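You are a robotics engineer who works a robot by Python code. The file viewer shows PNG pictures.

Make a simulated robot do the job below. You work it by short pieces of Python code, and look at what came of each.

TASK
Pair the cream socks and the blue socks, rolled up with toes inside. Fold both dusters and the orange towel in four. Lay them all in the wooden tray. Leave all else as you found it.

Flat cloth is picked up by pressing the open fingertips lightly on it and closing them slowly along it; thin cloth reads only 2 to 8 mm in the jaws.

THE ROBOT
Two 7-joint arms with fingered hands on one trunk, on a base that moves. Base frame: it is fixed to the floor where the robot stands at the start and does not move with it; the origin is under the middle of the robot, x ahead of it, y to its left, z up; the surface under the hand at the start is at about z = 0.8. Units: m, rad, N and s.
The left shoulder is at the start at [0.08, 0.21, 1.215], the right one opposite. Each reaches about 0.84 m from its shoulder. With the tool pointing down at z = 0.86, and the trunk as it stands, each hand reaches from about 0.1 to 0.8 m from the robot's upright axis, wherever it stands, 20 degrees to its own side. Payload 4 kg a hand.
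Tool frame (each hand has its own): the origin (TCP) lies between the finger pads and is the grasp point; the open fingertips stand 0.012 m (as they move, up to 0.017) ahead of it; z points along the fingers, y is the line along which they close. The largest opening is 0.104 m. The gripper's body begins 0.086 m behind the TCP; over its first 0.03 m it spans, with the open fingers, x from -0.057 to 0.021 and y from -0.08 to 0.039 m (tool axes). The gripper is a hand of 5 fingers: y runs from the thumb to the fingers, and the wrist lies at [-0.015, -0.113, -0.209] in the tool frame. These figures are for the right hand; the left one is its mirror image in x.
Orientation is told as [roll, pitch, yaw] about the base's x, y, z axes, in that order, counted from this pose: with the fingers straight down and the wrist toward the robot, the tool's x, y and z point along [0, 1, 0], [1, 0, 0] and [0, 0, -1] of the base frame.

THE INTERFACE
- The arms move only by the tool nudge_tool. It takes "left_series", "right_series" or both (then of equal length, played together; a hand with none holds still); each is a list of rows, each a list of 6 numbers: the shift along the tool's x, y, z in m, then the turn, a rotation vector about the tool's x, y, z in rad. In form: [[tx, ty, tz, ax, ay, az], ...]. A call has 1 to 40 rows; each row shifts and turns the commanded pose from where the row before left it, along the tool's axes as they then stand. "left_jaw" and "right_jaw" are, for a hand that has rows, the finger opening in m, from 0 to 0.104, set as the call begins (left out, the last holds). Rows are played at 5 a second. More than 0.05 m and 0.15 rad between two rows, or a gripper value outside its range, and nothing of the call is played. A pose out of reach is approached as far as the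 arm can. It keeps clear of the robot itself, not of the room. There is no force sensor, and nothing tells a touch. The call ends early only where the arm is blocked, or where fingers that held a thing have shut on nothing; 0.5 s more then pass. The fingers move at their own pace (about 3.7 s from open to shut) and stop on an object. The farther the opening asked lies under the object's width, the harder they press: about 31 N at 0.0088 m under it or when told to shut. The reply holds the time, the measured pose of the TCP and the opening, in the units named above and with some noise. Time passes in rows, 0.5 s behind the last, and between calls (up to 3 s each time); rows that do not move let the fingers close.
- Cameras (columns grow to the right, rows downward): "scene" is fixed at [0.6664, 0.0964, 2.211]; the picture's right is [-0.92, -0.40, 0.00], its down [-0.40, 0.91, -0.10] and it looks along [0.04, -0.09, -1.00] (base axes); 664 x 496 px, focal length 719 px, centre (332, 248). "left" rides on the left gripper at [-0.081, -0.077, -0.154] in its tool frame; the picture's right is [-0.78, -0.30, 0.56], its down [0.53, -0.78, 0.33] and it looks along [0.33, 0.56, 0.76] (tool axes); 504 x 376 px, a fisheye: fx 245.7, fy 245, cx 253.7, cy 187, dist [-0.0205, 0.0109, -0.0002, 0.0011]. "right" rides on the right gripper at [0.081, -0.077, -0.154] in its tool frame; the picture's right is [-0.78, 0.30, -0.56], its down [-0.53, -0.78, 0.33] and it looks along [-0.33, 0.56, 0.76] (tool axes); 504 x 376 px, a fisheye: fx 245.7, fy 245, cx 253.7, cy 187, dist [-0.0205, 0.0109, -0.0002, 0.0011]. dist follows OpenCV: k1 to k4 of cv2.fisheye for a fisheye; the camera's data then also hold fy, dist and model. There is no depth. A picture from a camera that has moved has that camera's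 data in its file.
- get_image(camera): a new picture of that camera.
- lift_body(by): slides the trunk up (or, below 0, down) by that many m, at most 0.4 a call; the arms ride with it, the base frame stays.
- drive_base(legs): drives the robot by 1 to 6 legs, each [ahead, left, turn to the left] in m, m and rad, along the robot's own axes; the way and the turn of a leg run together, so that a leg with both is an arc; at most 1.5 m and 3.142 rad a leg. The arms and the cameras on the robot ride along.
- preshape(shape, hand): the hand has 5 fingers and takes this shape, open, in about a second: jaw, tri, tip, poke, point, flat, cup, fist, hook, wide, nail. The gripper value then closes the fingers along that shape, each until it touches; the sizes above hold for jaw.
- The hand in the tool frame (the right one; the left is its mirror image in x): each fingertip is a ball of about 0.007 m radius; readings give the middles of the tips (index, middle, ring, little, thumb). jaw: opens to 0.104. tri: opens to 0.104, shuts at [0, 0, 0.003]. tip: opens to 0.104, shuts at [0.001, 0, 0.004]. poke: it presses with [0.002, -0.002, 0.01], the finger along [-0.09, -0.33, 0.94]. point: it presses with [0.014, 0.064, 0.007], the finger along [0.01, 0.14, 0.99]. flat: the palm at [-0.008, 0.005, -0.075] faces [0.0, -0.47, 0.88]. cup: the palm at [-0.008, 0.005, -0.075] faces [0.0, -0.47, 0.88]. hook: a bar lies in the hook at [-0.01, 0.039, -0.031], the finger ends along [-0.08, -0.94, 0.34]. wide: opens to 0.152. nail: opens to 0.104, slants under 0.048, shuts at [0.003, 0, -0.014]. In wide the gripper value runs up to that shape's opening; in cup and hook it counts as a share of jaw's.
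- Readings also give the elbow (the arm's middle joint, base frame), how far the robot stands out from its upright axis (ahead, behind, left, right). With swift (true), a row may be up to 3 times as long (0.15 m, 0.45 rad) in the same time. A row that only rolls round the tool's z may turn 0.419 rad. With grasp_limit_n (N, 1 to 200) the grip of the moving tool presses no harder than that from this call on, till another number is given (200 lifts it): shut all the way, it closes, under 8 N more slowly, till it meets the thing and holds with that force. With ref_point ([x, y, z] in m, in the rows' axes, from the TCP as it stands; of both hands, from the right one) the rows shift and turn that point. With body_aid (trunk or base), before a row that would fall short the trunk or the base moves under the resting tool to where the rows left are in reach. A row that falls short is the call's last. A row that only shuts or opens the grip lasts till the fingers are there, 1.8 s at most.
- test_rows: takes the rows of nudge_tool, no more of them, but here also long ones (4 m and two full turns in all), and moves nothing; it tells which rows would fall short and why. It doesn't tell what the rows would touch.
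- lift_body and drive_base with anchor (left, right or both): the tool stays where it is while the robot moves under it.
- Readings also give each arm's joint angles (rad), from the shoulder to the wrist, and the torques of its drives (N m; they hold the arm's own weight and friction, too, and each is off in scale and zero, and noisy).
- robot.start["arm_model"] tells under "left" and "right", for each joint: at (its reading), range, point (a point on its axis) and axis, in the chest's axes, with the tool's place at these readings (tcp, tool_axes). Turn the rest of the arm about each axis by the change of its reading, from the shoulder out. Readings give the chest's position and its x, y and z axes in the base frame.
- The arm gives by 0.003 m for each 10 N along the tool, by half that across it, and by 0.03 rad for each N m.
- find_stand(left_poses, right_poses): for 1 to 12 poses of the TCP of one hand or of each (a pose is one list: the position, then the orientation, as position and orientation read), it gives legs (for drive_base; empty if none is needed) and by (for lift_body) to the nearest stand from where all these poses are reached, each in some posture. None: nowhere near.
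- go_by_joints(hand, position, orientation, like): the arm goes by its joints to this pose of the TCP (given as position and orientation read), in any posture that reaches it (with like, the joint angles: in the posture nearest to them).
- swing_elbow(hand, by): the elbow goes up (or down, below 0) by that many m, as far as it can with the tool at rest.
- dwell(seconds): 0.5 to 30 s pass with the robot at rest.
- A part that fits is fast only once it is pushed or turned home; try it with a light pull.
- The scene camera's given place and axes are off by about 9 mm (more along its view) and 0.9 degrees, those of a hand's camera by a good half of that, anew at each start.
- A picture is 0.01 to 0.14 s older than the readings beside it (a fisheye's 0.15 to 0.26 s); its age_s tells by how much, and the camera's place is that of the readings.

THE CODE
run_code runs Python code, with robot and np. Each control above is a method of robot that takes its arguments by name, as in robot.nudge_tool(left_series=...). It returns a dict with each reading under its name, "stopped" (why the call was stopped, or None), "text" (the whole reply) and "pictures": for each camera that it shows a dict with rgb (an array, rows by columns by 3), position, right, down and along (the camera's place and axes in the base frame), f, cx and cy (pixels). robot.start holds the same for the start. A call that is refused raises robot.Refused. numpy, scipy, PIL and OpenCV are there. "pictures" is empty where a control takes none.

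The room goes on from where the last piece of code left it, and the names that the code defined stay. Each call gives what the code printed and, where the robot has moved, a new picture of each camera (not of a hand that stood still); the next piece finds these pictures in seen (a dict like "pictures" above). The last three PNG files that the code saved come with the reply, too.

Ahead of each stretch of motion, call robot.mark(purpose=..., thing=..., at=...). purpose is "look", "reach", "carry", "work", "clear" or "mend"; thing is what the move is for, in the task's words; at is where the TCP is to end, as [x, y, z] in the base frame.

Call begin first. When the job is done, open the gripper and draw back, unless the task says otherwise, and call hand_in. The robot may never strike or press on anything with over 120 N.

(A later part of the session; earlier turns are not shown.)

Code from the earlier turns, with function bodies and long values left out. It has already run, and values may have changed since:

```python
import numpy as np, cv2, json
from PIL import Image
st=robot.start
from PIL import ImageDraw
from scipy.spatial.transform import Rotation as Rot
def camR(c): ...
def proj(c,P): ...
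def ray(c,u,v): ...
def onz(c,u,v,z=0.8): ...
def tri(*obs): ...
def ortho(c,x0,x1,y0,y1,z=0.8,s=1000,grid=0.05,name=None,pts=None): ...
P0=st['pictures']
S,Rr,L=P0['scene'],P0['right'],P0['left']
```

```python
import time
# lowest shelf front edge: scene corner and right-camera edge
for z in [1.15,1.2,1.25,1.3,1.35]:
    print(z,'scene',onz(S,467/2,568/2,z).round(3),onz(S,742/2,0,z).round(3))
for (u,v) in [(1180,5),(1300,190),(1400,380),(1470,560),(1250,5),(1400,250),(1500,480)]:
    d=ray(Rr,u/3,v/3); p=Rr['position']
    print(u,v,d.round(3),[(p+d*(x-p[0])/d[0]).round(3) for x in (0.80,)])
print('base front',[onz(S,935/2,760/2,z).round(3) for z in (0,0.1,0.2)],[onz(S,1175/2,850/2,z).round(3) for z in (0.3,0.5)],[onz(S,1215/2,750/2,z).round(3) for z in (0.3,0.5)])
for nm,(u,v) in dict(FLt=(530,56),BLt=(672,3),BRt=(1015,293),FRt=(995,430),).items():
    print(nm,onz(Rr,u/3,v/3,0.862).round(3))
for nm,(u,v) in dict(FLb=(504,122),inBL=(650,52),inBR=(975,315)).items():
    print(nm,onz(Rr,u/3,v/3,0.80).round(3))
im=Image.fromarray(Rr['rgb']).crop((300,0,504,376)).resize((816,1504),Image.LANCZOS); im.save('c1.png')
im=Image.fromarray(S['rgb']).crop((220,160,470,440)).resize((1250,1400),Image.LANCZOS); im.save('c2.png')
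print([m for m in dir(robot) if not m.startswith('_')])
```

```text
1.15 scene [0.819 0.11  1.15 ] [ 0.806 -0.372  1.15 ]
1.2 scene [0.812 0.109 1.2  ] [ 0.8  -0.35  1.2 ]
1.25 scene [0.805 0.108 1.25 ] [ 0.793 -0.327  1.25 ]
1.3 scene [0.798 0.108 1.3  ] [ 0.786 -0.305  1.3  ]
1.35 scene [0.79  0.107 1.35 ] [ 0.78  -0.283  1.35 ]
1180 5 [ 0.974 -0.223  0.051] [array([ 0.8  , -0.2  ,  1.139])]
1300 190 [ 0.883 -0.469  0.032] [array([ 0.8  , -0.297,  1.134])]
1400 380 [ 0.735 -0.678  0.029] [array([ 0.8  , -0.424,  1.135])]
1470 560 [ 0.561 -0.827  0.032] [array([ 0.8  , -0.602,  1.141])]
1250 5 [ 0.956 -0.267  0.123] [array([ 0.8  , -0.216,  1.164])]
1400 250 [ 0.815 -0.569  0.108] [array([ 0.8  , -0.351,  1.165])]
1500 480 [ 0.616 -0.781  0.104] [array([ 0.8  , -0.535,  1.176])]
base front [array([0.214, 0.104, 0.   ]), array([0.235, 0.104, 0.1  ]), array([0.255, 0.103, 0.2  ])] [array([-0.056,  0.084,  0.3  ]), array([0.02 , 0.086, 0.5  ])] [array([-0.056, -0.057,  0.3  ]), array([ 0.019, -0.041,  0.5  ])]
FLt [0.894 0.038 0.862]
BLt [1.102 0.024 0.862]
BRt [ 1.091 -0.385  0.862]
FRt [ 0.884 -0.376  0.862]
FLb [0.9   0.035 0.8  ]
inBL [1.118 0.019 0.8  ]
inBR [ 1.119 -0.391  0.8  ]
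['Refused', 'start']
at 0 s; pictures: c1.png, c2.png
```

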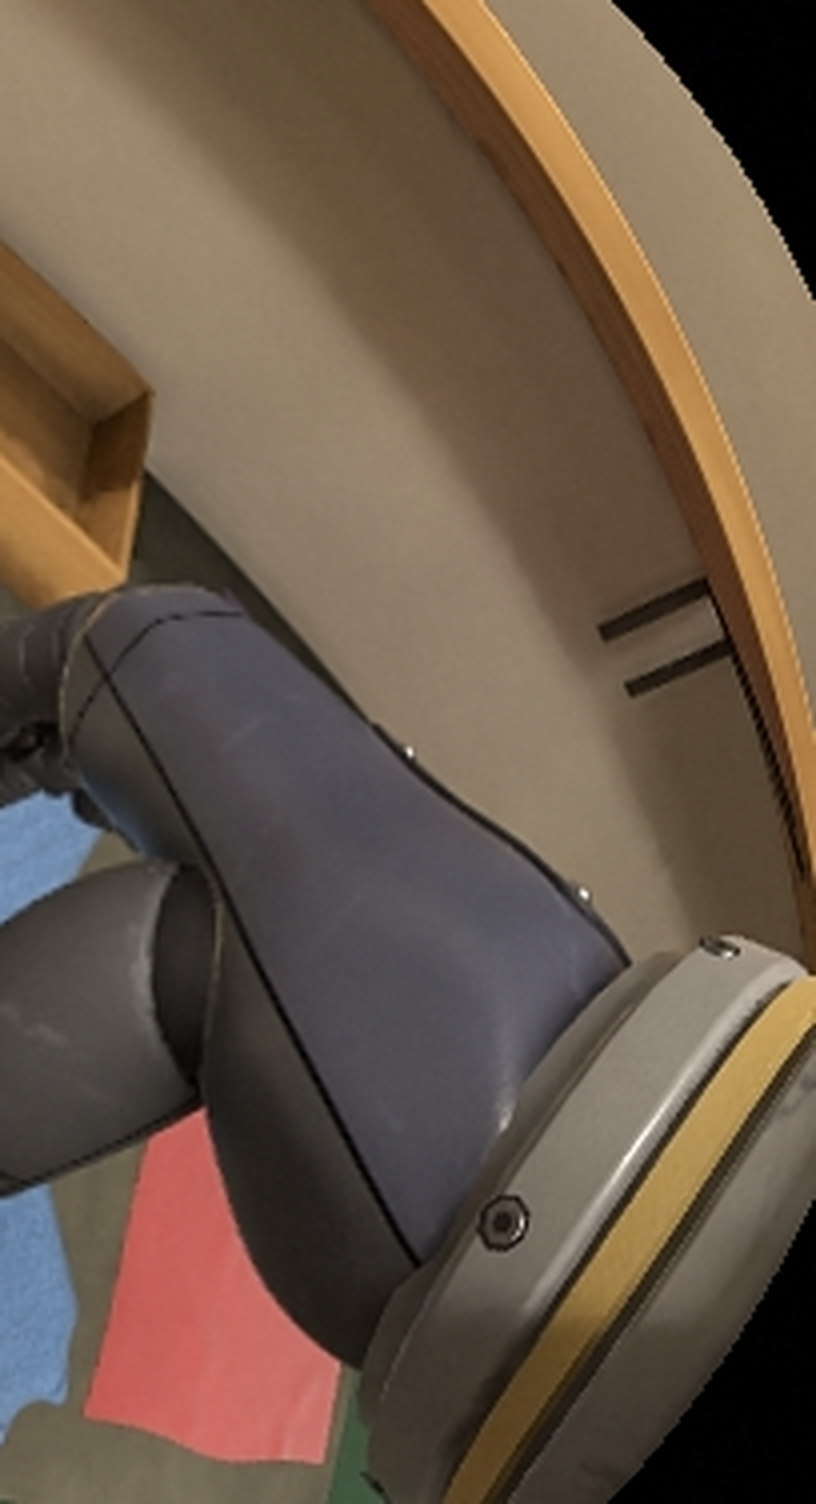

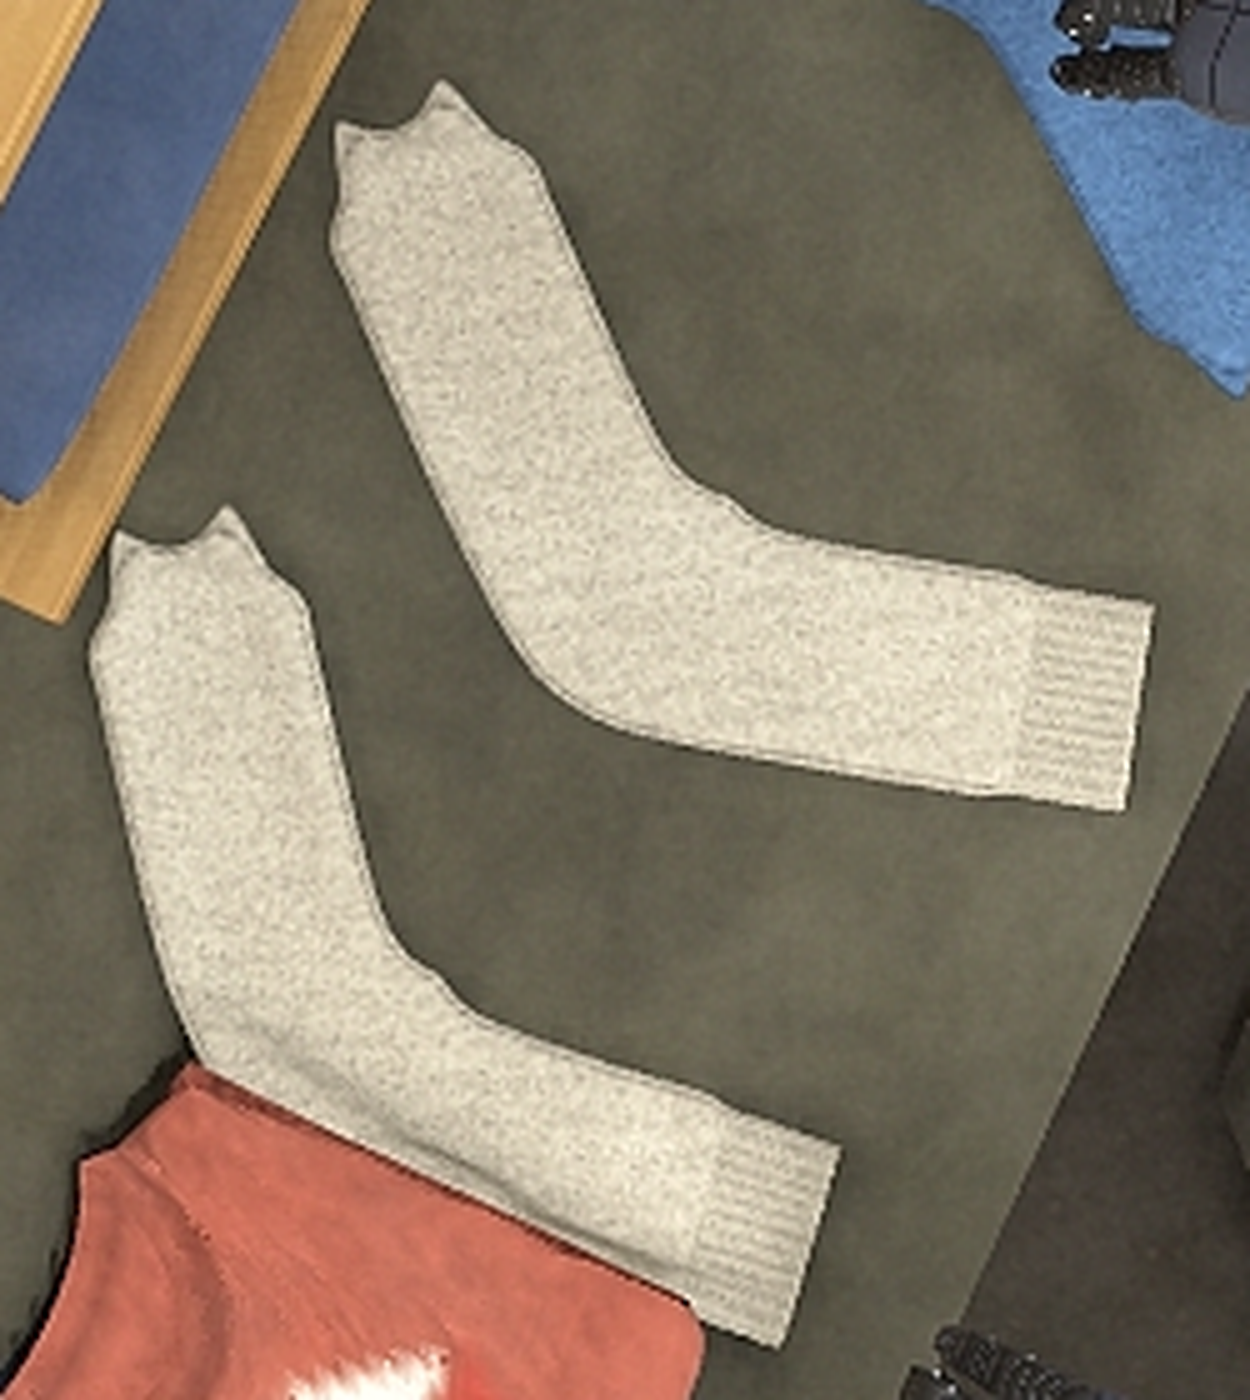

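```python
from scipy.spatial.transform import Slerp
from scipy.interpolate import PchipInterpolator
from scipy.optimize import least_squares
R0=np.array([[0,1,0],[1,0,0],[0,0,-1]],float).T
def RM(o): return Rot.from_euler('xyz',o).as_matrix()@R0
def ORI(R): return Rot.from_matrix(R@R0.T).as_euler('xyz')
def YT(yaw,tilt=0,side=0):
    "yaw deg; tilt deg: fingers point toward tool +y (forward); side: about the horizontal y axis"
    return Rot.from_euler('xyz',[side,-tilt,yaw],degrees=True).as_matrix()@R0
last=dict(st); CMD={}; LOG=[]; SHOTS=[]
def meas(h,r=None):
    r=r or last; return np.array(r[h+'_position'],float),RM(r[h+'_orientation'])
def sync(h=None):
    for k in ([h] if h else ['left','right']): CMD[k]=meas(k)
sync()
def upd(r):
    for k,v in r.items():
        if k!='pictures': last[k]=v
    LOG.append({k:v for k,v in r.items() if k!='pictures'})
    return r
def path(h,wps,step=0.035,rstep=0.12,ease=True,n=None,start=None):
    p0,Ra=start or CMD[h]; Ps=[p0];Rs=[Ra]
    for w in wps:
        Ps.append(np.array(w[0],float)); Rs.append(w[1] if len(w)>1 and w[1] is not None else Rs[-1])
    c=[0]
    for i in range(1,len(Ps)):
        stp=wps[i-1][2] if len(wps[i-1])>2 else step
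        c.append(c[-1]+max(np.linalg.norm(Ps[i]-Ps[i-1])/stp,Rot.from_matrix(Rs[i-1].T@Rs[i]).magnitude()/rstep,1e-3))
    c=np.array(c); f=PchipInterpolator(c,np.array(Ps)) if len(Ps)>2 else (lambda t:Ps[0]+np.outer(t/c[-1],Ps[1]-Ps[0]))
    sl=Slerp(c,Rot.from_matrix(np.array(Rs)))
    N=n or int(np.ceil(c[-1]))+(2 if ease and c[-1]>2 else 0)
    while True:
        w=np.ones(N)
        if ease and N>=5: w[0]=w[-1]=0.35; w[1]=w[-2]=0.75
        t=np.clip(np.cumsum(w)/w.sum()*c[-1],0,c[-1])
        out=list(zip(f(t),sl(t).as_matrix())); rw=np.array(torows((p0,Ra),out))
        if np.linalg.norm(rw[:,:3],axis=1).max()<0.0495 and np.linalg.norm(rw[:,3:],axis=1).max()<0.148: return out
        N+=1
def torows(s,poses):
    p,R=s; rows=[]
    for q,Q in poses:
        rows.append([float(x) for x in np.r_[R.T@(q-p),Rot.from_matrix(R.T@Q).as_rotvec()]]); p,R=q,Q
    return rows
def both(wl,wr,**k):
    n=max(len(path('left',wl,**k)),len(path('right',wr,**k)))
    while True:
        a,b=path('left',wl,n=n,**k),path('right',wr,n=n,**k)
        if len(a)==len(b): return a,b
        n=max(len(a),len(b))
def show(hs=('left','right')):
    for h in hs:
        p,R=meas(h); q,Q=CMD[h]
        print(h[0],'p',p.round(4),'err mm',((p-q)*1000).round(1),'rot err',np.degrees(Rot.from_matrix(R@Q.T).as_rotvec()).round(1),'open',last[h+'_opening'],'elbow',last[h+'_elbow'],'\n   q',last[h+'_joint angles'],'tau',last[h+'_joint torques'])
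def play(L=None,R=None,lj=None,rj=None,quiet=False,**kw):
    n=len(L or R); t0=time.time()
    for i in range(0,n,40):
        a=dict(kw)
        for h,P,j in (('left',L,lj),('right',R,rj)):
            if P:
                a[h+'_series']=torows(CMD[h],P[i:i+40])
                if j is not None: a[h+'_jaw']=float(j)
        r=upd(robot.nudge_tool(**a))
        for h,P in (('left',L),('right',R)):
            if P: CMD[h]=P[min(i+40,n)-1]
        if r['stopped']:
            print('STOPPED',r['stopped']); break
    extra=[l for l in r['text'].split('\n') if not l.startswith(('left_','right_','time','trunk travel','robot x','stands out','chest'))]
    if extra: print('TEXT',extra)
    if not quiet:
        print('t',r['time'],'rows',n,'wall %.0f'%(time.time()-t0)); show([h for h,P in (('left',L),('right',R)) if P])
    return r
def test(L=None,R=None):
    a={}
    for h,P in (('left',L),('right',R)):
        if P: a[h+'_series']=torows(CMD[h],P[:40])
    r=robot.test_rows(**a); print([l for l in r['text'].split('\n') if not l.startswith(('left_','right_','time','trunk travel','robot x','stands out','chest'))]); return r
def shot(c):
    r=robot.get_image(camera=c); p=r['pictures'][c]; p=dict(p); p['cam']=c
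    if c!='scene': p['tool']=meas(c,r) if c+'_position' in r else meas(c)
    SHOTS.append(p); return p
def big(c,name,k=3,box=None):
    im=Image.fromarray(c['rgb'])
    if box: im=im.crop(box)
    im.resize((int(im.width*k),int(im.height*k)),Image.LANCZOS).save(name)
AM=st['arm_model']
def fk(h,q,chest=None):
    m=AM[h]; Rr_=np.eye(3); t=np.zeros(3); pts=[];ax=[]
    for i in range(7):
        p=Rr_@np.array(m['point'][i])+t; a=Rr_@np.array(m['axis'][i]); a/=np.linalg.norm(a); pts.append(p); ax.append(a)
        D=Rot.from_rotvec(a*(q[i]-m['at'][i])).as_matrix(); Rr_=D@Rr_; t=D@(t-p)+p
    tcp=Rr_@np.array(m['tcp'])+t; RT=Rr_@np.array(m['tool_axes']).T
    C=np.array(last['chest axes']).T if chest is None else np.eye(3); c=np.array(last['chest position']) if chest is None else np.array(chest)
    return C@tcp+c,C@RT,np.array(pts)@C.T+c,np.array(ax)@C.T
def ik(h,p,R,q0=None,chest=None):
    q0=np.array(last[h+'_joint angles'] if q0 is None else q0); rg=np.array(AM[h]['range'])
    def f(q):
        a,b,_,_=fk(h,q,chest); return np.r_[(a-p)*10,Rot.from_matrix(b@R.T).as_rotvec()*2,(q-q0)*0.01]
    s=least_squares(f,np.clip(q0,rg[:,0]+.06,rg[:,1]-.06),bounds=(rg[:,0]+.05,rg[:,1]-.05))
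    return s.x,np.linalg.norm(s.fun[:6])/10
def force(h,r1,r0):
    p,R,pts,ax=fk(h,r1[h+'_joint angles']); J=np.cross(ax,p-pts)
    d=np.array(r1[h+'_joint torques'])-np.array(r0[h+'_joint torques'])
    return np.linalg.lstsq(J,d,rcond=None)[0].round(1),d.round(2)
print(fk('right',st['right_joint angles'])[:3])
for h,p,R in [('right',[0.815,0.10,0.82],YT(43)),('right',[0.805,-0.09,0.82],YT(52)),('left',[0.535,0.208,0.82],YT(-15)),('left',[0.50,-0.025,0.82],YT(-5)),('right',[1.0,-0.2,0.85],YT(0,35)),('left',[0.97,0.35,0.83],YT(0,0))]:
    for bx in (0.15,0.22):
        q,e=ik(h,np.array(p),R,chest=[bx,0,1.215]); print(h,p,bx,q.round(2),round(e,4),fk(h,q,[bx,0,1.215])[2][3].round(2))
r=robot.find_stand(left_poses=[[0.535,0.208,0.82,0,0,-0.26],[0.5,-0.025,0.82,0,0,-0.1]],right_poses=[[0.815,0.10,0.82,0,0,0.75],[0.805,-0.09,0.82,0,0,0.9]]); print(r['text'])
```

```text
(array([ 0.55271018, -0.20729706,  0.97011956]), array([[-0.00206008,  1.00000833,  0.00389023],
       [ 0.99999925,  0.00206144, -0.00124352],
       [-0.00124218,  0.00388929, -1.00000859]]), array([[ 0.08006848, -0.2099649 ,  1.2850205 ],
       [ 0.0800005 , -0.20999994,  1.21502026],
       [ 0.13136251, -0.21540764,  1.14132414],
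       [ 0.23471824, -0.22835152,  0.95783218],
       [ 0.29061563, -0.22552614,  1.03846081],
       [ 0.43838729, -0.22225489,  1.17897534],
       [ 0.48081433, -0.22216302,  1.12321947]]))
right [0.815, 0.1, 0.82] 0.15 [-0.41  1.13 -0.01  0.24  0.3  -0.78 -0.49] 0.0001 [ 0.47 -0.11  1.07]
right [0.815, 0.1, 0.82] 0.22 [-0.38  0.8  -0.2   0.84  0.3  -1.   -0.27] 0.0 [ 0.49 -0.14  0.99]
right [0.805, -0.09, 0.82] 0.15 [-0.04  0.89 -0.01  0.68  0.53 -1.17 -0.97] 0.0 [ 0.45 -0.2   1.01]
right [0.805, -0.09, 0.82] 0.22 [ 0.02  0.62 -0.12  1.12  0.54 -1.3  -0.85] 0.0 [ 0.46 -0.22  0.96]
left [0.535, 0.208, 0.82] 0.15 [ 1.6   0.9  -2.12  2.05  0.43 -0.92  0.53] 0.0 [0.2  0.45 1.04]
left [0.535, 0.208, 0.82] 0.22 [ 1.8   1.05 -2.42  2.22  0.22 -0.82  0.71] 0.0 [0.23 0.47 1.08]
left [0.5, -0.025, 0.82] 0.15 [ 0.43  0.51 -1.72  1.87 -0.11 -1.58  1.27] 0.0 [0.36 0.29 0.96]
left [0.5, -0.025, 0.82] 0.22 [ 0.48  0.45 -1.96  1.98 -0.23 -1.72  1.41] 0.0 [0.41 0.29 0.95]
right [1.0, -0.2, 0.85] 0.15 [ 0.01  1.09 -0.04  0.08  0.08  0.08 -0.05] 0.0189 [ 0.48 -0.21  1.06]
right [1.0, -0.2, 0.85] 0.22 [ 0.03  0.75 -0.05  0.67  0.01 -0.16  0.03] 0.0 [ 0.49 -0.22  0.98]
left [0.97, 0.35, 0.83] 0.15 [ 0.26  1.23 -0.78  0.08  0.93 -0.5  -0.3 ] 0.0578 [0.49 0.3  1.1 ]
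left [0.97, 0.35, 0.83] 0.22 [ 0.3   1.24 -0.86  0.08  1.06 -0.66 -0.37] 0.0068 [0.56 0.31 1.11]
legs: [[0.3, 0.0, 0.0]]
by: 0.0
at 0 s; pictures: scene
```

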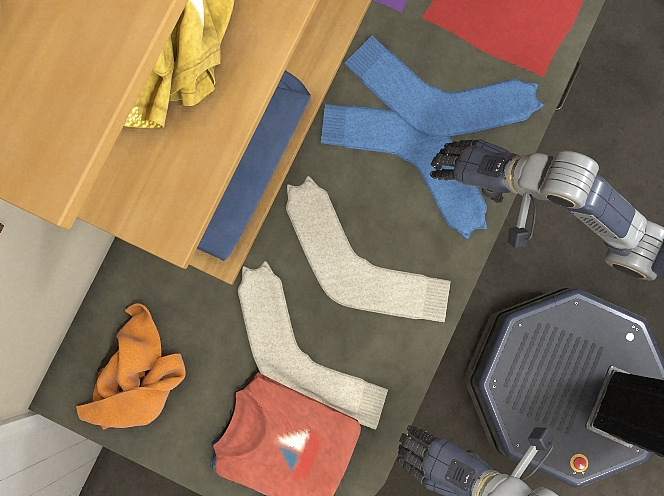

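```python
for c in ('scene','left','right'): shot(c)
robot.mark(purpose='reach',thing='cream socks',at=[0.64,0.22,1.0])
t0=time.time()
r=upd(robot.drive_base(legs=[[0.22,0.0,0.0]])); print(r['text'],time.time()-t0)
sync()
```

```text
time: 2.5
left_position: [0.6426, 0.2187, 0.9984]
left_orientation: [-0.002, 0.004, -0.002]
left_opening: 0.1037
left_shape: jaw
left_fingertips: [[-0.0065, 0.0579, 0.0029], [0.0108, 0.0592, 0.0033], [0.0285, 0.0602, -0.0003], [0.0436, 0.0572, -0.0189], [-0.0001, -0.059, 0.0021]]
left_joint angles: [1.121, 0.927, -1.236, 2.232, 0.695, -1.717, 0.688]
left_joint torques: [0.87, 7.28, 2.83, 1.89, -0.49, 0.54, -0.09]
left_elbow: [0.387, 0.43, 1.03]
right_position: [0.7752, -0.2082, 0.969]
right_orientation: [-0.002, 0.0, 0.0]
right_opening: 0.1037
right_shape: jaw
right_fingertips: [[0.0065, 0.0584, 0.0035], [-0.0108, 0.0592, 0.0038], [-0.0279, 0.0601, -0.0003], [-0.0433, 0.0564, -0.0192], [0.0003, -0.0589, 0.0023]]
right_joint angles: [0.106, 0.613, -0.094, 1.723, 0.061, -1.684, 0.014]
right_joint torques: [-0.04, 10.72, -0.26, 5.37, -0.06, 0.84, -0.05]
right_elbow: [0.455, -0.229, 0.958]
trunk travel left (down, up): [-0.59, 0.25]
robot x, y, heading: [0.2187, -0.0004, -0.004]
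stands out: [0.63, 0.27, 0.51, 0.28]
chest position: [0.2235, 0.0005, 1.2149]
chest axes: [[1.0, -0.0017, -0.0024], [0.0017, 1.0, -0.0004], [0.0024, 0.0004, 1.0]] 1.9859328269958496
at 2 s; pictures: scene, right, left
```

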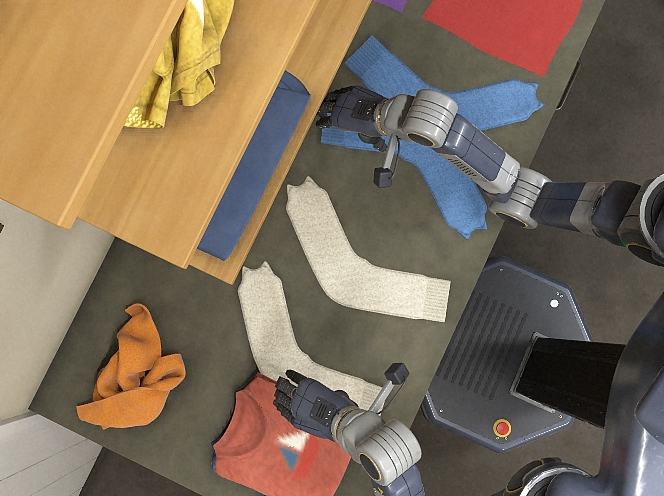

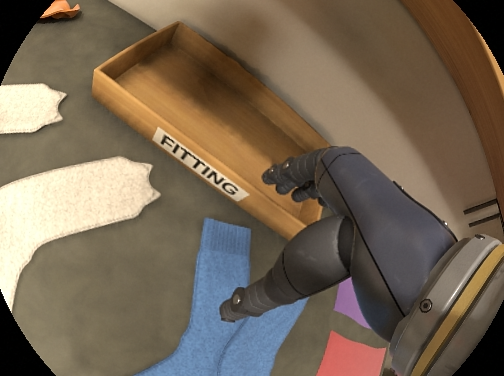

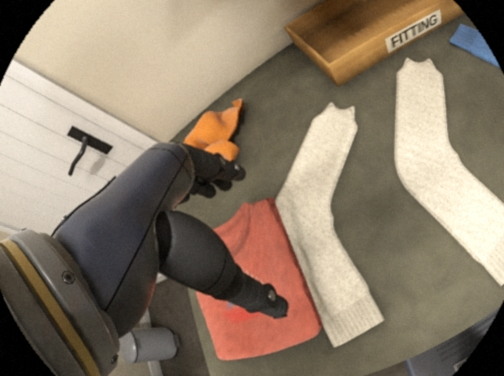

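```python
R1=shot('right');L1=shot('left');S1=shot('scene')
big(R1,'r.png');big(L1,'l.png');big(S1,'s.png',2)
print([ (p['cam'],p['position']) for p in SHOTS])
print(robot.get_image(camera='left').keys())
```

```text
[('scene', array([0.6664, 0.0964, 2.211 ])), ('left', array([0.3453, 0.1377, 1.153 ])), ('right', array([ 0.4774, -0.1261,  1.122 ])), ('right', array([ 0.6981, -0.1269,  1.1225])), ('left', array([0.566 , 0.1372, 1.1531])), ('scene', array([0.6664, 0.0964, 2.211 ]))]
dict_keys(['stopped', 'text', 'taken', 'pictures'])
at 2 s; pictures: r.png, l.png, s.png
```

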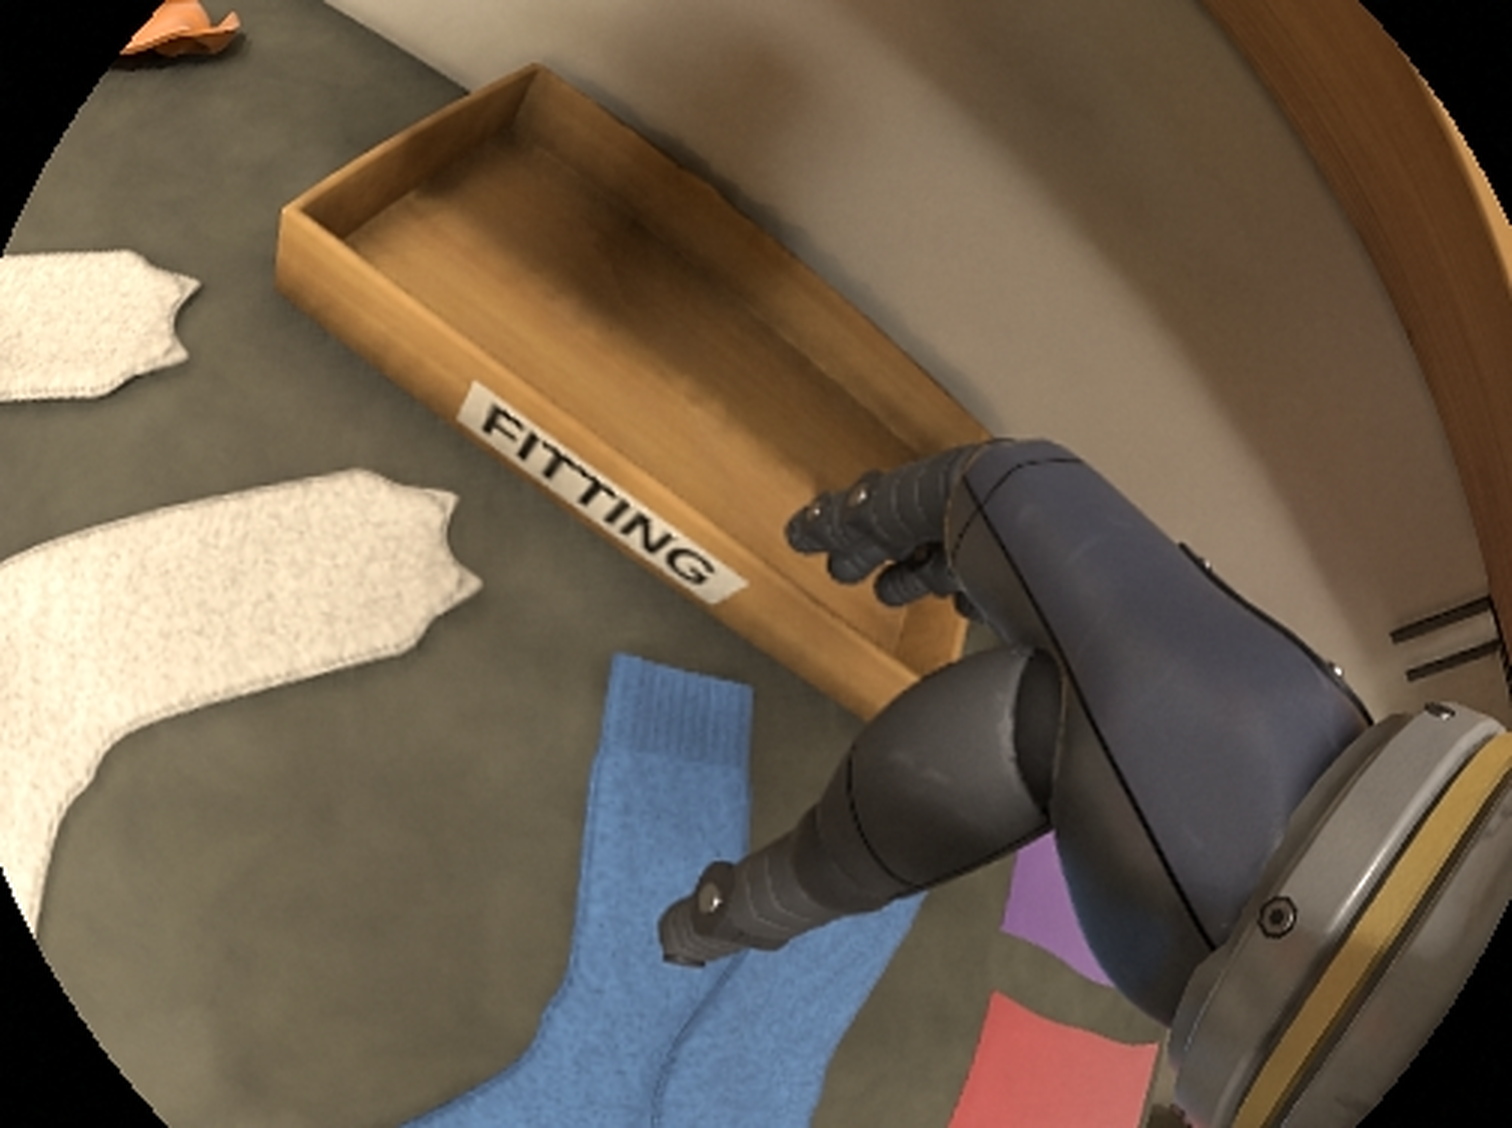

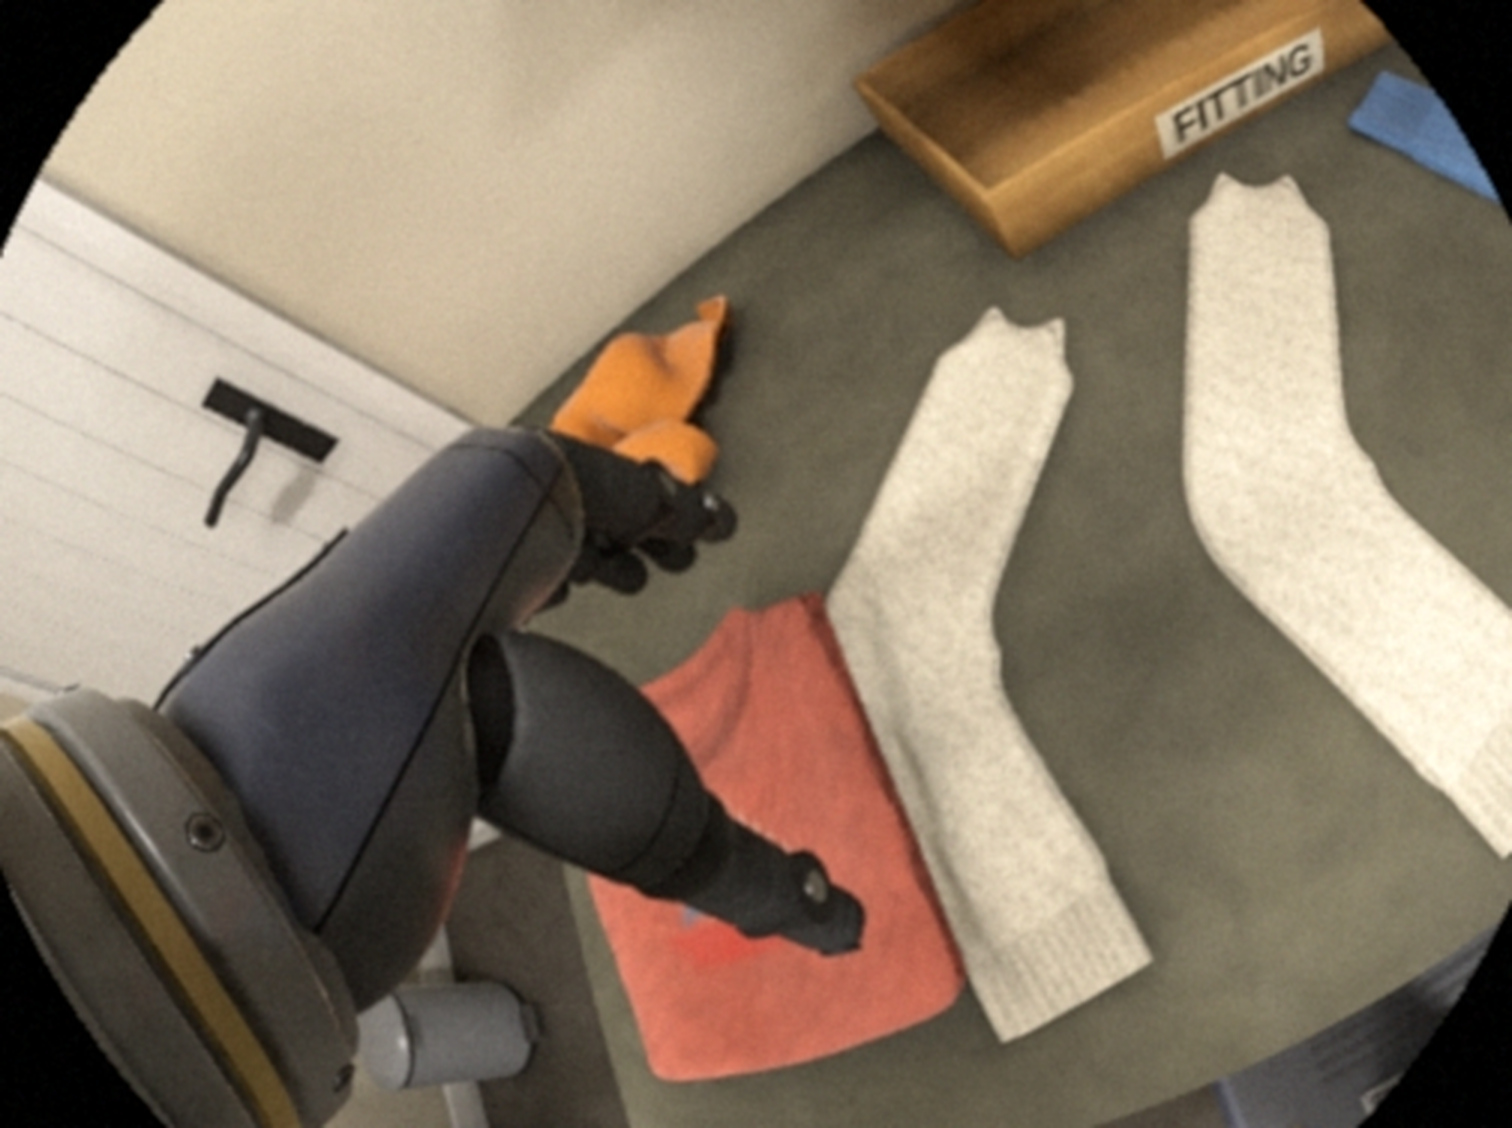

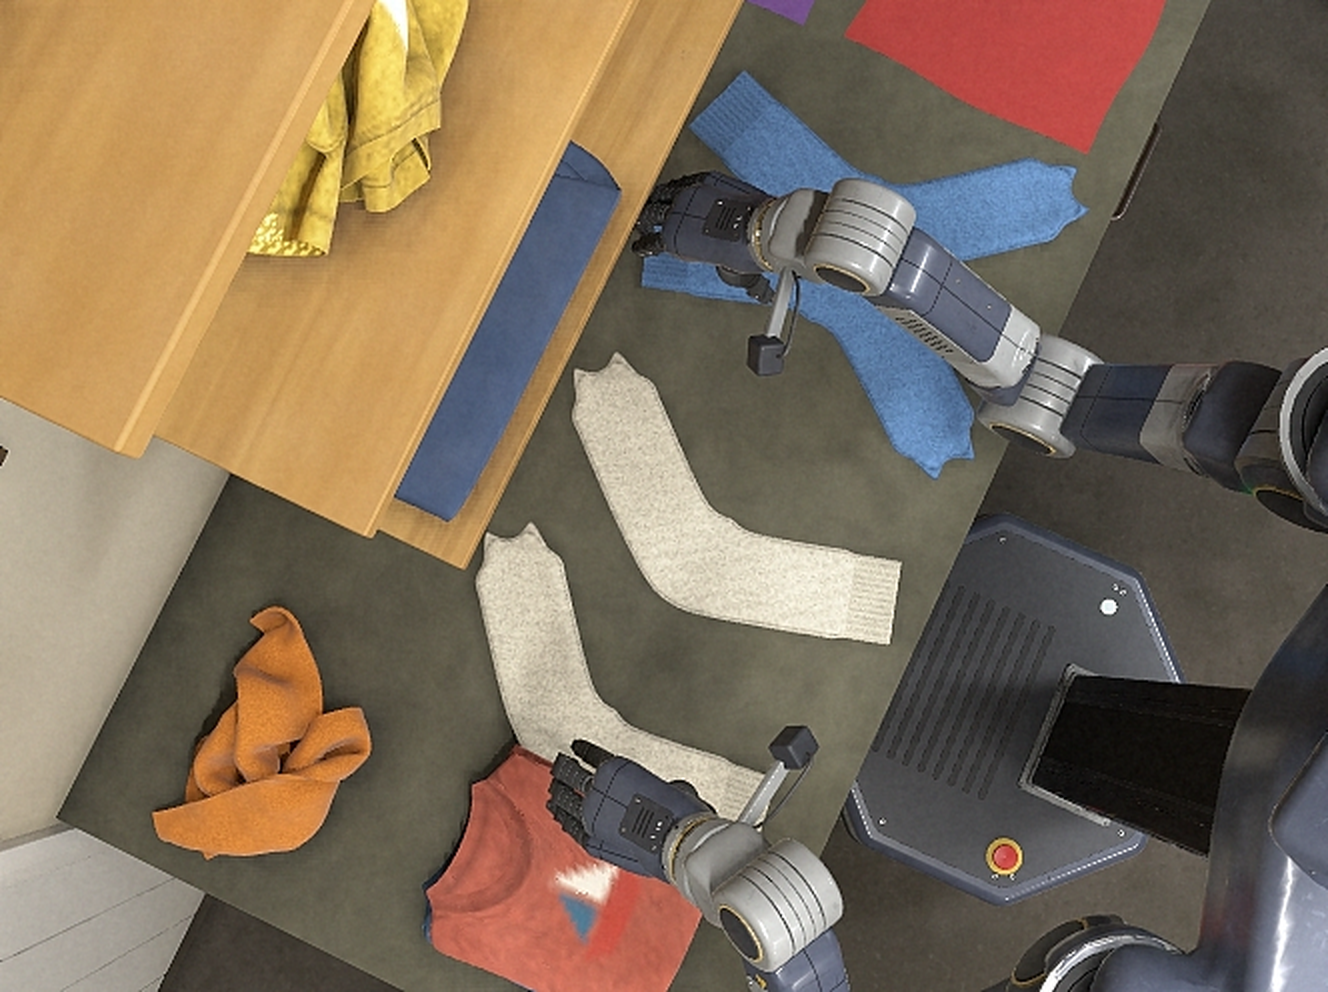

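```python
CAL={'scene':np.zeros(6),'left':np.zeros(6),'right':np.zeros(6)}
def fix(c,d=None):
    if c.get('fixed'): return c
    d=CAL[c['cam']] if d is None else d
    R=camR(c); o=dict(c); o['position']=np.array(c['position'])+d[:3]@R
    Rn=Rot.from_rotvec(d[3:]).as_matrix().T@R; o['right'],o['down'],o['along']=Rn; o['fixed']=True; return o
S['cam']='scene';Rr['cam']='right';L['cam']='left'
V=dict(S=(S,2),R0=(Rr,3),L0=(L,3),R1=(R1,3),L1=(L1,3))
OBS=dict(
 cuffA1=dict(S=(901,562),R0=(210,712),L0=(1343,355)),
 cuffA2=dict(S=(891,643),R0=(46,647),L0=(1267,465),L1=(1504,857)),
 toeA1=dict(S=(618,352),R0=(666,310),L0=(1087,52),R1=(483,584),L1=(1289,175)),
 toeA2=dict(S=(575,369),R0=(645,255),L0=(1034,55),R1=(459,493),L1=(1222,172)),
 toeB1=dict(S=(531,522),R0=(443,147),L0=(903,163),R1=(189,358),L1=(1064,317)),
 toeB2=dict(S=(486,534),R0=(446,103),L0=(857,162),R1=(202,283),L1=(995,306)),
 cuffB1=dict(S=(752,858),L0=(848,652),L1=(1004,1042)),
 cuffB2=dict(S=(776,779),L0=(959,562),L1=(1152,962)),
 blue1=dict(S=(642,287),R0=(760,367),L0=(1142,12),R1=(615,653),L1=(1350,122)),
 blue2=dict(S=(650,209),R0=(849,410),R1=(752,688),L1=(1384,72)),
 btoe1=dict(S=(935,478),R0=(387,827),L0=(1443,283)),
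 btoe2=dict(S=(974,459),R0=(432,918)),
 btoe3=dict(S=(1088,211),R0=(899,1085)),
 red=dict(S=(1089,152),R0=(965,1062)),
 red2=dict(S=(846,36),R1=(994,992)),
 purple=dict(S=(807,25),R1=(1003,930)),
 trayFLb=dict(R0=(504,122),L0=(877,130),R1=(277,288),L1=(1017,258)),
 trayBLt=dict(R0=(672,3),L0=(772,24),R1=(538,64),L1=(855,80)),
 lab1=dict(R0=(668,177),R1=(475,380),L1=(1155,118),L0=(977,22)),
 lab2=dict(R0=(644,211),R1=(457,419),L1=(1165,159),L0=(991,53)),
 lab3=dict(R0=(853,326),R1=(749,584),L1=(1320,29)),
 lab4=dict(R0=(822,354),R1=(715,604),L1=(1323,68)),
)
names=list(OBS)
X0=np.array([tri(*[(V[k][0],u/V[k][1],v/V[k][1]) for k,(u,v) in OBS[n].items()])[0] for n in names])
def res(x):
    cal=dict(scene=x[:6],left=x[6:12],right=x[12:18]); X=x[18:].reshape(-1,3); out=[]
    C={k:fix(V[k][0],cal[V[k][0]['cam']]) for k in V}
    for n,P in zip(names,X):
        for k,uv in OBS[n].items(): out+=list((proj(C[k],P)-np.array(uv)/V[k][1])/0.5)
    out+=list(x[:3]/[0.006,0.006,0.009])+list(x[3:6]/0.01)
    for a in (6,12): out+=list(x[a:a+3]/0.0035)+list(x[a+3:a+6]/0.006)
    return np.array(out)
s=least_squares(res,np.r_[np.zeros(18),X0.ravel()],loss='soft_l1',x_scale=0.01)
print(s.x[:18].reshape(3,6).round(4),np.sqrt(np.mean(s.fun[:-18]**2))*0.5)
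for n,P in zip(names,s.x[18:].reshape(-1,3)): print(n,P.round(4))
CAL=dict(scene=s.x[:6],left=s.x[6:12],right=s.x[12:18])
for h,c in (('right',R1),('left',L1)):
    p,R=meas(h); tips=p+np.array(last[h+'_fingertips'])@R.T
    print(h,(proj(fix(c),tips)*3).round(),(proj(c,tips)*3).round(),(proj(fix(S),tips)*2).round())
ortho(fix(S),0.4,0.95,-0.55,0.35,z=0.806,s=1600,name='o.png')
```

```text
[[-0.0013 -0.      0.0013  0.0015 -0.0059 -0.0051]
 [ 0.0017  0.0001  0.0001  0.0033  0.002  -0.002 ]
 [-0.0001 -0.001  -0.0012  0.0089 -0.0042  0.0004]] 0.2932289286556983
cuffA1 [ 0.4943 -0.0619  0.8067]
cuffA2 [0.4724 0.0166 0.8058]
toeA1 [ 0.8311 -0.138   0.8073]
toeA2 [ 0.8623 -0.105   0.809 ]
toeB1 [0.8389 0.0499 0.8067]
toeB2 [0.8745 0.0775 0.8093]
cuffB1 [0.512  0.2568 0.808 ]
cuffB2 [0.5207 0.1794 0.8115]
blue1 [ 0.835  -0.2077  0.8125]
blue2 [ 0.86   -0.2831  0.8085]
btoe1 [ 0.4937 -0.1504  0.8043]
btoe2 [ 0.4672 -0.1829  0.8062]
btoe3 [ 0.4601 -0.4583  0.809 ]
red [ 0.4819 -0.5164  0.8051]
red2 [ 0.7525 -0.5282  0.8063]
purple [ 0.7941 -0.5221  0.8073]
trayFLb [0.9005 0.0431 0.8062]
trayBLt [1.1162 0.0336 0.8629]
lab1 [ 0.894  -0.0832  0.8483]
lab2 [ 0.8938 -0.0829  0.8135]
lab3 [ 0.8861 -0.243   0.849 ]
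lab4 [ 0.8883 -0.2447  0.8127]
right [[799. 527.]
 [841. 556.]
 [890. 579.]
 [964. 595.]
 [683. 918.]] [[795. 517.]
 [838. 546.]
 [887. 569.]
 [962. 585.]
 [679. 910.]] [[637. 251.]
 [644. 233.]
 [651. 214.]
 [662. 194.]
 [762. 297.]]
left [[717. 523.]
 [675. 551.]
 [626. 575.]
 [552. 588.]
 [830. 915.]] [[724. 521.]
 [682. 549.]
 [633. 573.]
 [559. 587.]
 [839. 913.]] [[580. 748.]
 [570. 767.]
 [559. 786.]
 [553. 807.]
 [705. 814.]]
at 2 s; pictures: o.png
```

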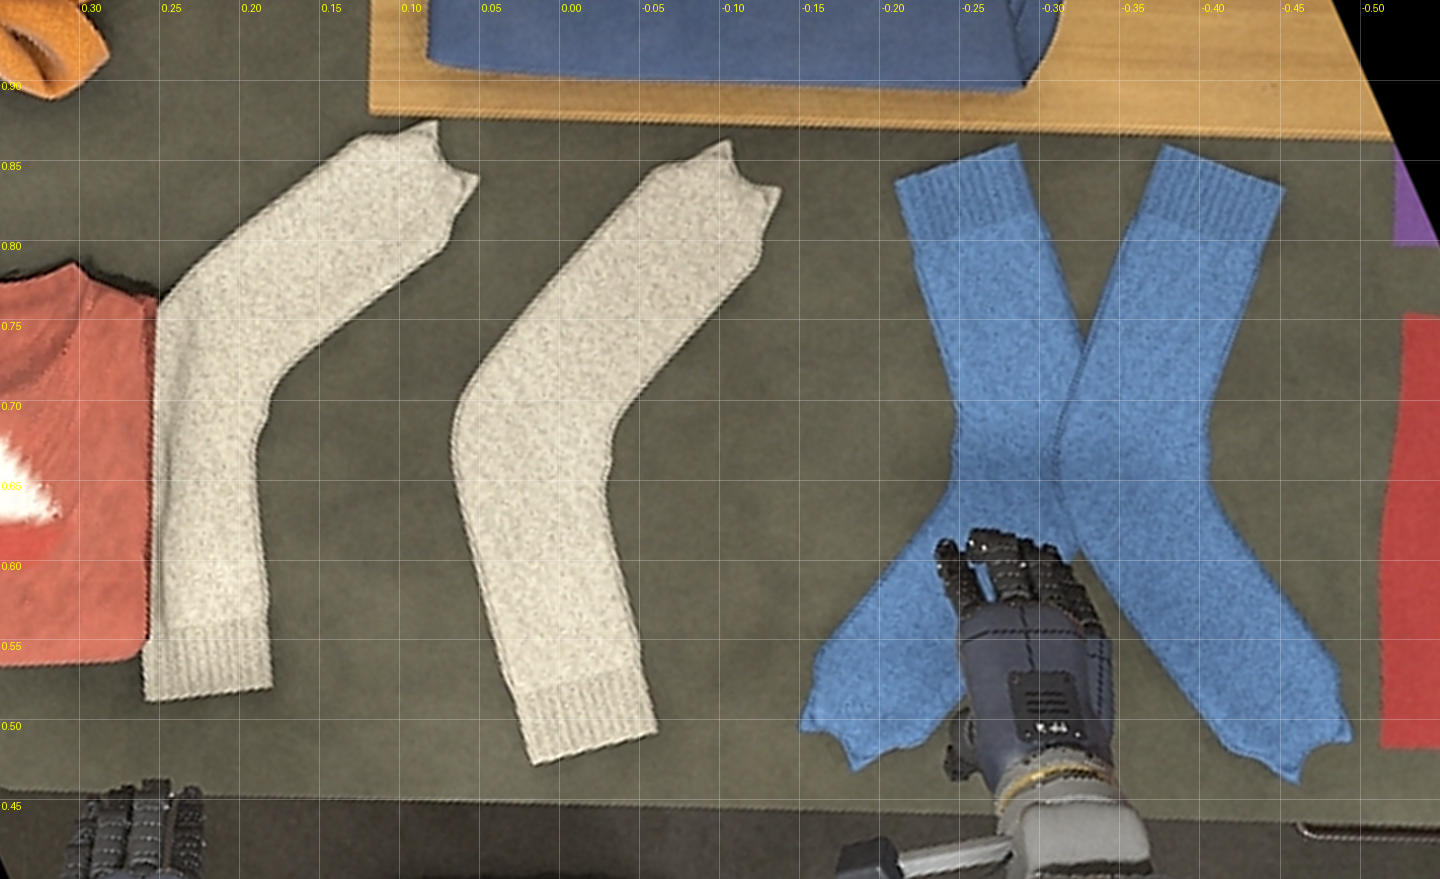

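```python
gL=np.array([0.542,0.207]); gR=np.array([0.824,0.108])
a,b=both([([*gL,0.85],YT(-15))],[([0.80,-0.02,0.92],YT(24)),([*gR,0.85],YT(38))],step=0.04)
test(a,b)
robot.mark(purpose='reach',thing='cream sock',at=[*gR,0.82])
r=play(a,b,lj=0.045,rj=0.045)
print(r['left_fingertips'],r['right_fingertips'])
```

```text
['every row is in reach', 'left fingertips at the last pose, as now bent (base frame): [[0.596, 0.186, 0.847], [0.601, 0.202, 0.846], [0.607, 0.218, 0.85], [0.608, 0.234, 0.869], [0.484, 0.222, 0.848]]', 'right fingertips at the last pose, as now bent (base frame): [[0.865, 0.148, 0.848], [0.876, 0.135, 0.847], [0.887, 0.122, 0.851], [0.894, 0.109, 0.87], [0.777, 0.071, 0.849]]']
TEXT ["left joints allow a turn about the tool's z of: [0.698, -1.222]", "right joints allow a turn about the tool's z of: [1.396, -0.873]"]
t 5.7 rows 11 wall 3
l p [0.5419 0.2069 0.8501] err mm [-0.1 -0.1  0.1] rot err [0.2 0.1 0.1] open 0.045 elbow [0.226, 0.465, 1.075] 
   q [1.805, 1.038, -2.325, 2.302, 0.305, -0.925, 0.646] tau [0.66, 5.36, 2.26, 4.88, -0.33, 0.59, -0.11]
r p [0.8232 0.1079 0.8501] err mm [-0.8 -0.1  0.1] rot err [-0.3 -0.1  0.2] open 0.045 elbow [0.498, -0.141, 1.0] 
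   q [-0.363, 0.836, -0.286, 0.899, 0.265, -1.065, -0.091] tau [-0.32, 14.91, 0.7, 6.64, 0.13, 0.78, -0.07]
[[-0.006, 0.0288, 0.0043], [0.0105, 0.0301, 0.0044], [0.0267, 0.0297, -0.0002], [0.0424, 0.0316, -0.0115], [0.0002, -0.03, 0.003]] [[0.0059, 0.0292, 0.0036], [-0.0105, 0.0297, 0.0038], [-0.027, 0.0297, 0.0007], [-0.0422, 0.032, -0.0128], [0.0003, -0.029, 0.0034]]
at 6 s; pictures: scene, right, left
```

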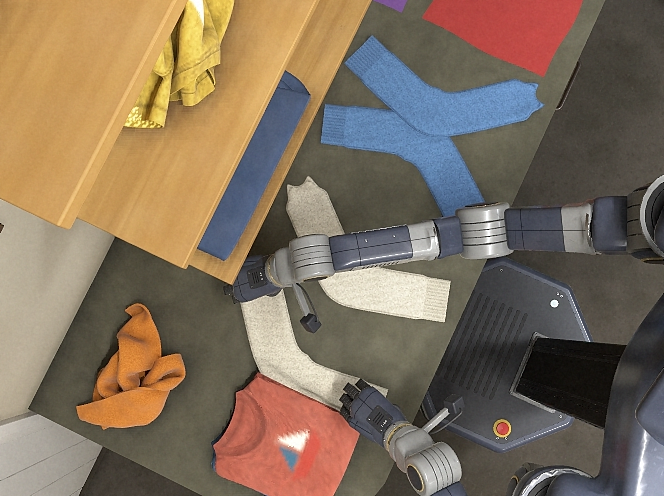

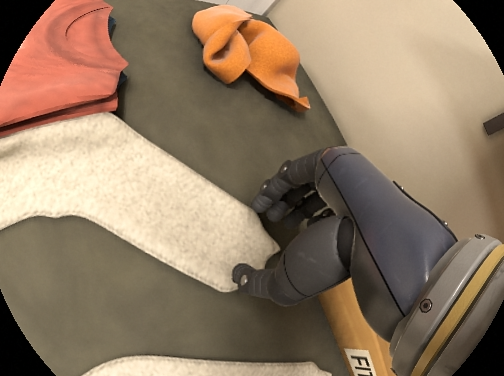

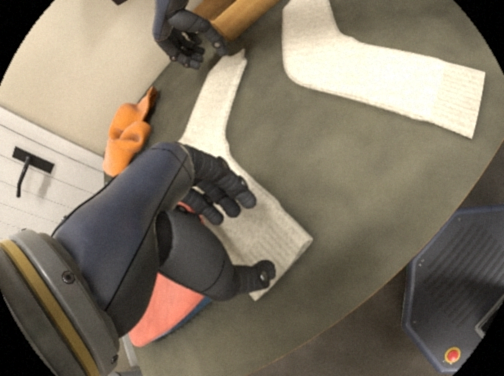

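```python
R2=shot('right');L2=shot('left')
def dz(h,z,**k):
    p,R=CMD[h]; return [([p[0],p[1],z],R)]
r0=play(*both(dz('left',0.824),dz('right',0.824),step=0.012))
for z in (0.818,0.814):
    r=play(*both(dz('left',z),dz('right',z),step=0.004))
    print(z,force('left',r,r0),force('right',r,r0)); print(r['left_fingertips'],r['right_fingertips'])
```

```text
TEXT ["left joints allow a turn about the tool's z of: [0.698, -1.396]", "right joints allow a turn about the tool's z of: [1.396, -0.873]"]
t 7.0 rows 5 wall 2
l p [0.5419 0.2068 0.8241] err mm [-0.1 -0.2  0.1] rot err [0.2 0.1 0.1] open 0.045 elbow [0.249, 0.479, 1.091] 
   q [1.714, 1.096, -2.407, 2.232, 0.182, -0.831, 0.829] tau [0.8, 6.06, 2.22, 4.39, -0.46, 0.59, -0.13]
r p [0.8237 0.1072 0.8248] err mm [-0.3 -0.8  0.8] rot err [-0.3 -0.1  0.2] open 0.045 elbow [0.494, -0.142, 0.996] 
   q [-0.367, 0.817, -0.286, 0.845, 0.267, -0.995, -0.105] tau [-0.76, 16.06, 0.34, 6.29, 0.1, 0.89, -0.06]
TEXT ["left joints allow a turn about the tool's z of: [0.698, -1.396]", "right joints allow a turn about the tool's z of: [1.222, -0.873]"]
t 7.9 rows 2 wall 4
l p [0.5422 0.2073 0.8182] err mm [0.2 0.3 0.2] rot err [0.2 0.1 0.1] open 0.045 elbow [0.262, 0.485, 1.099] 
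   q [1.667, 1.124, -2.428, 2.215, 0.141, -0.81, 0.911] tau [0.41, 5.84, 2.62, 4.89, -0.44, 0.39, -0.16]
r p [0.8234 0.1075 0.8183] err mm [-0.6 -0.5  0.3] rot err [-0.3 -0.1  0.2] open 0.045 elbow [0.493, -0.142, 0.995] 
   q [-0.37, 0.813, -0.288, 0.827, 0.269, -0.976, -0.106] tau [0.34, 16.24, 0.92, 6.62, 0.14, 0.94, -0.06]
0.818 (array([ 0.3, -0.4,  1.1]), array([-0.39, -0.22,  0.4 ,  0.5 ,  0.02, -0.2 , -0.03])) (array([-0.2, -2.1,  1.3]), array([1.1 , 0.18, 0.58, 0.33, 0.04, 0.05, 0.  ]))
[[-0.006, 0.0288, 0.0043], [0.0105, 0.0301, 0.0044], [0.0267, 0.0297, -0.0002], [0.0424, 0.0316, -0.0115], [0.0002, -0.03, 0.003]] [[0.0059, 0.0292, 0.0036], [-0.0105, 0.0297, 0.0038], [-0.027, 0.0297, 0.0007], [-0.0422, 0.032, -0.0128], [0.0003, -0.029, 0.0034]]
TEXT ["left joints allow a turn about the tool's z of: [0.698, -1.396]", "right joints allow a turn about the tool's z of: [1.222, -0.873]"]
t 8.5 rows 2 wall 4
l p [0.5417 0.2067 0.8144] err mm [-0.3 -0.3  0.4] rot err [ 0.2 -0.   0.1] open 0.045 elbow [0.261, 0.483, 1.0971] 
   q [1.672, 1.114, -2.438, 2.204, 0.127, -0.805, 0.911] tau [0.47, 5.93, 2.33, 4.46, -0.45, 0.36, -0.1]
r p [0.8235 0.1074 0.8149] err mm [-0.5 -0.6  0.9] rot err [-0.3 -0.1  0.2] open 0.045 elbow [0.493, -0.142, 0.995] 
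   q [-0.37, 0.812, -0.286, 0.819, 0.269, -0.963, -0.11] tau [-0.41, 14.61, 0.65, 6.72, 0.01, 0.94, -0.07]
0.814 (array([ 0.3, -0.3, -0.2]), array([-0.33, -0.13,  0.11,  0.07,  0.01, -0.23,  0.03])) (array([-1.9, -1.6,  0.3]), array([ 0.35, -1.45,  0.31,  0.43, -0.09,  0.05, -0.01]))
[[-0.006, 0.0288, 0.0043], [0.0105, 0.0301, 0.0044], [0.0267, 0.0297, -0.0002], [0.0424, 0.0316, -0.0115], [0.0002, -0.03, 0.003]] [[0.0059, 0.0292, 0.0036], [-0.0105, 0.0297, 0.0038], [-0.027, 0.0297, 0.0007], [-0.0422, 0.032, -0.0128], [0.0003, -0.029, 0.0034]]
at 9 s; pictures: scene, right, left
```

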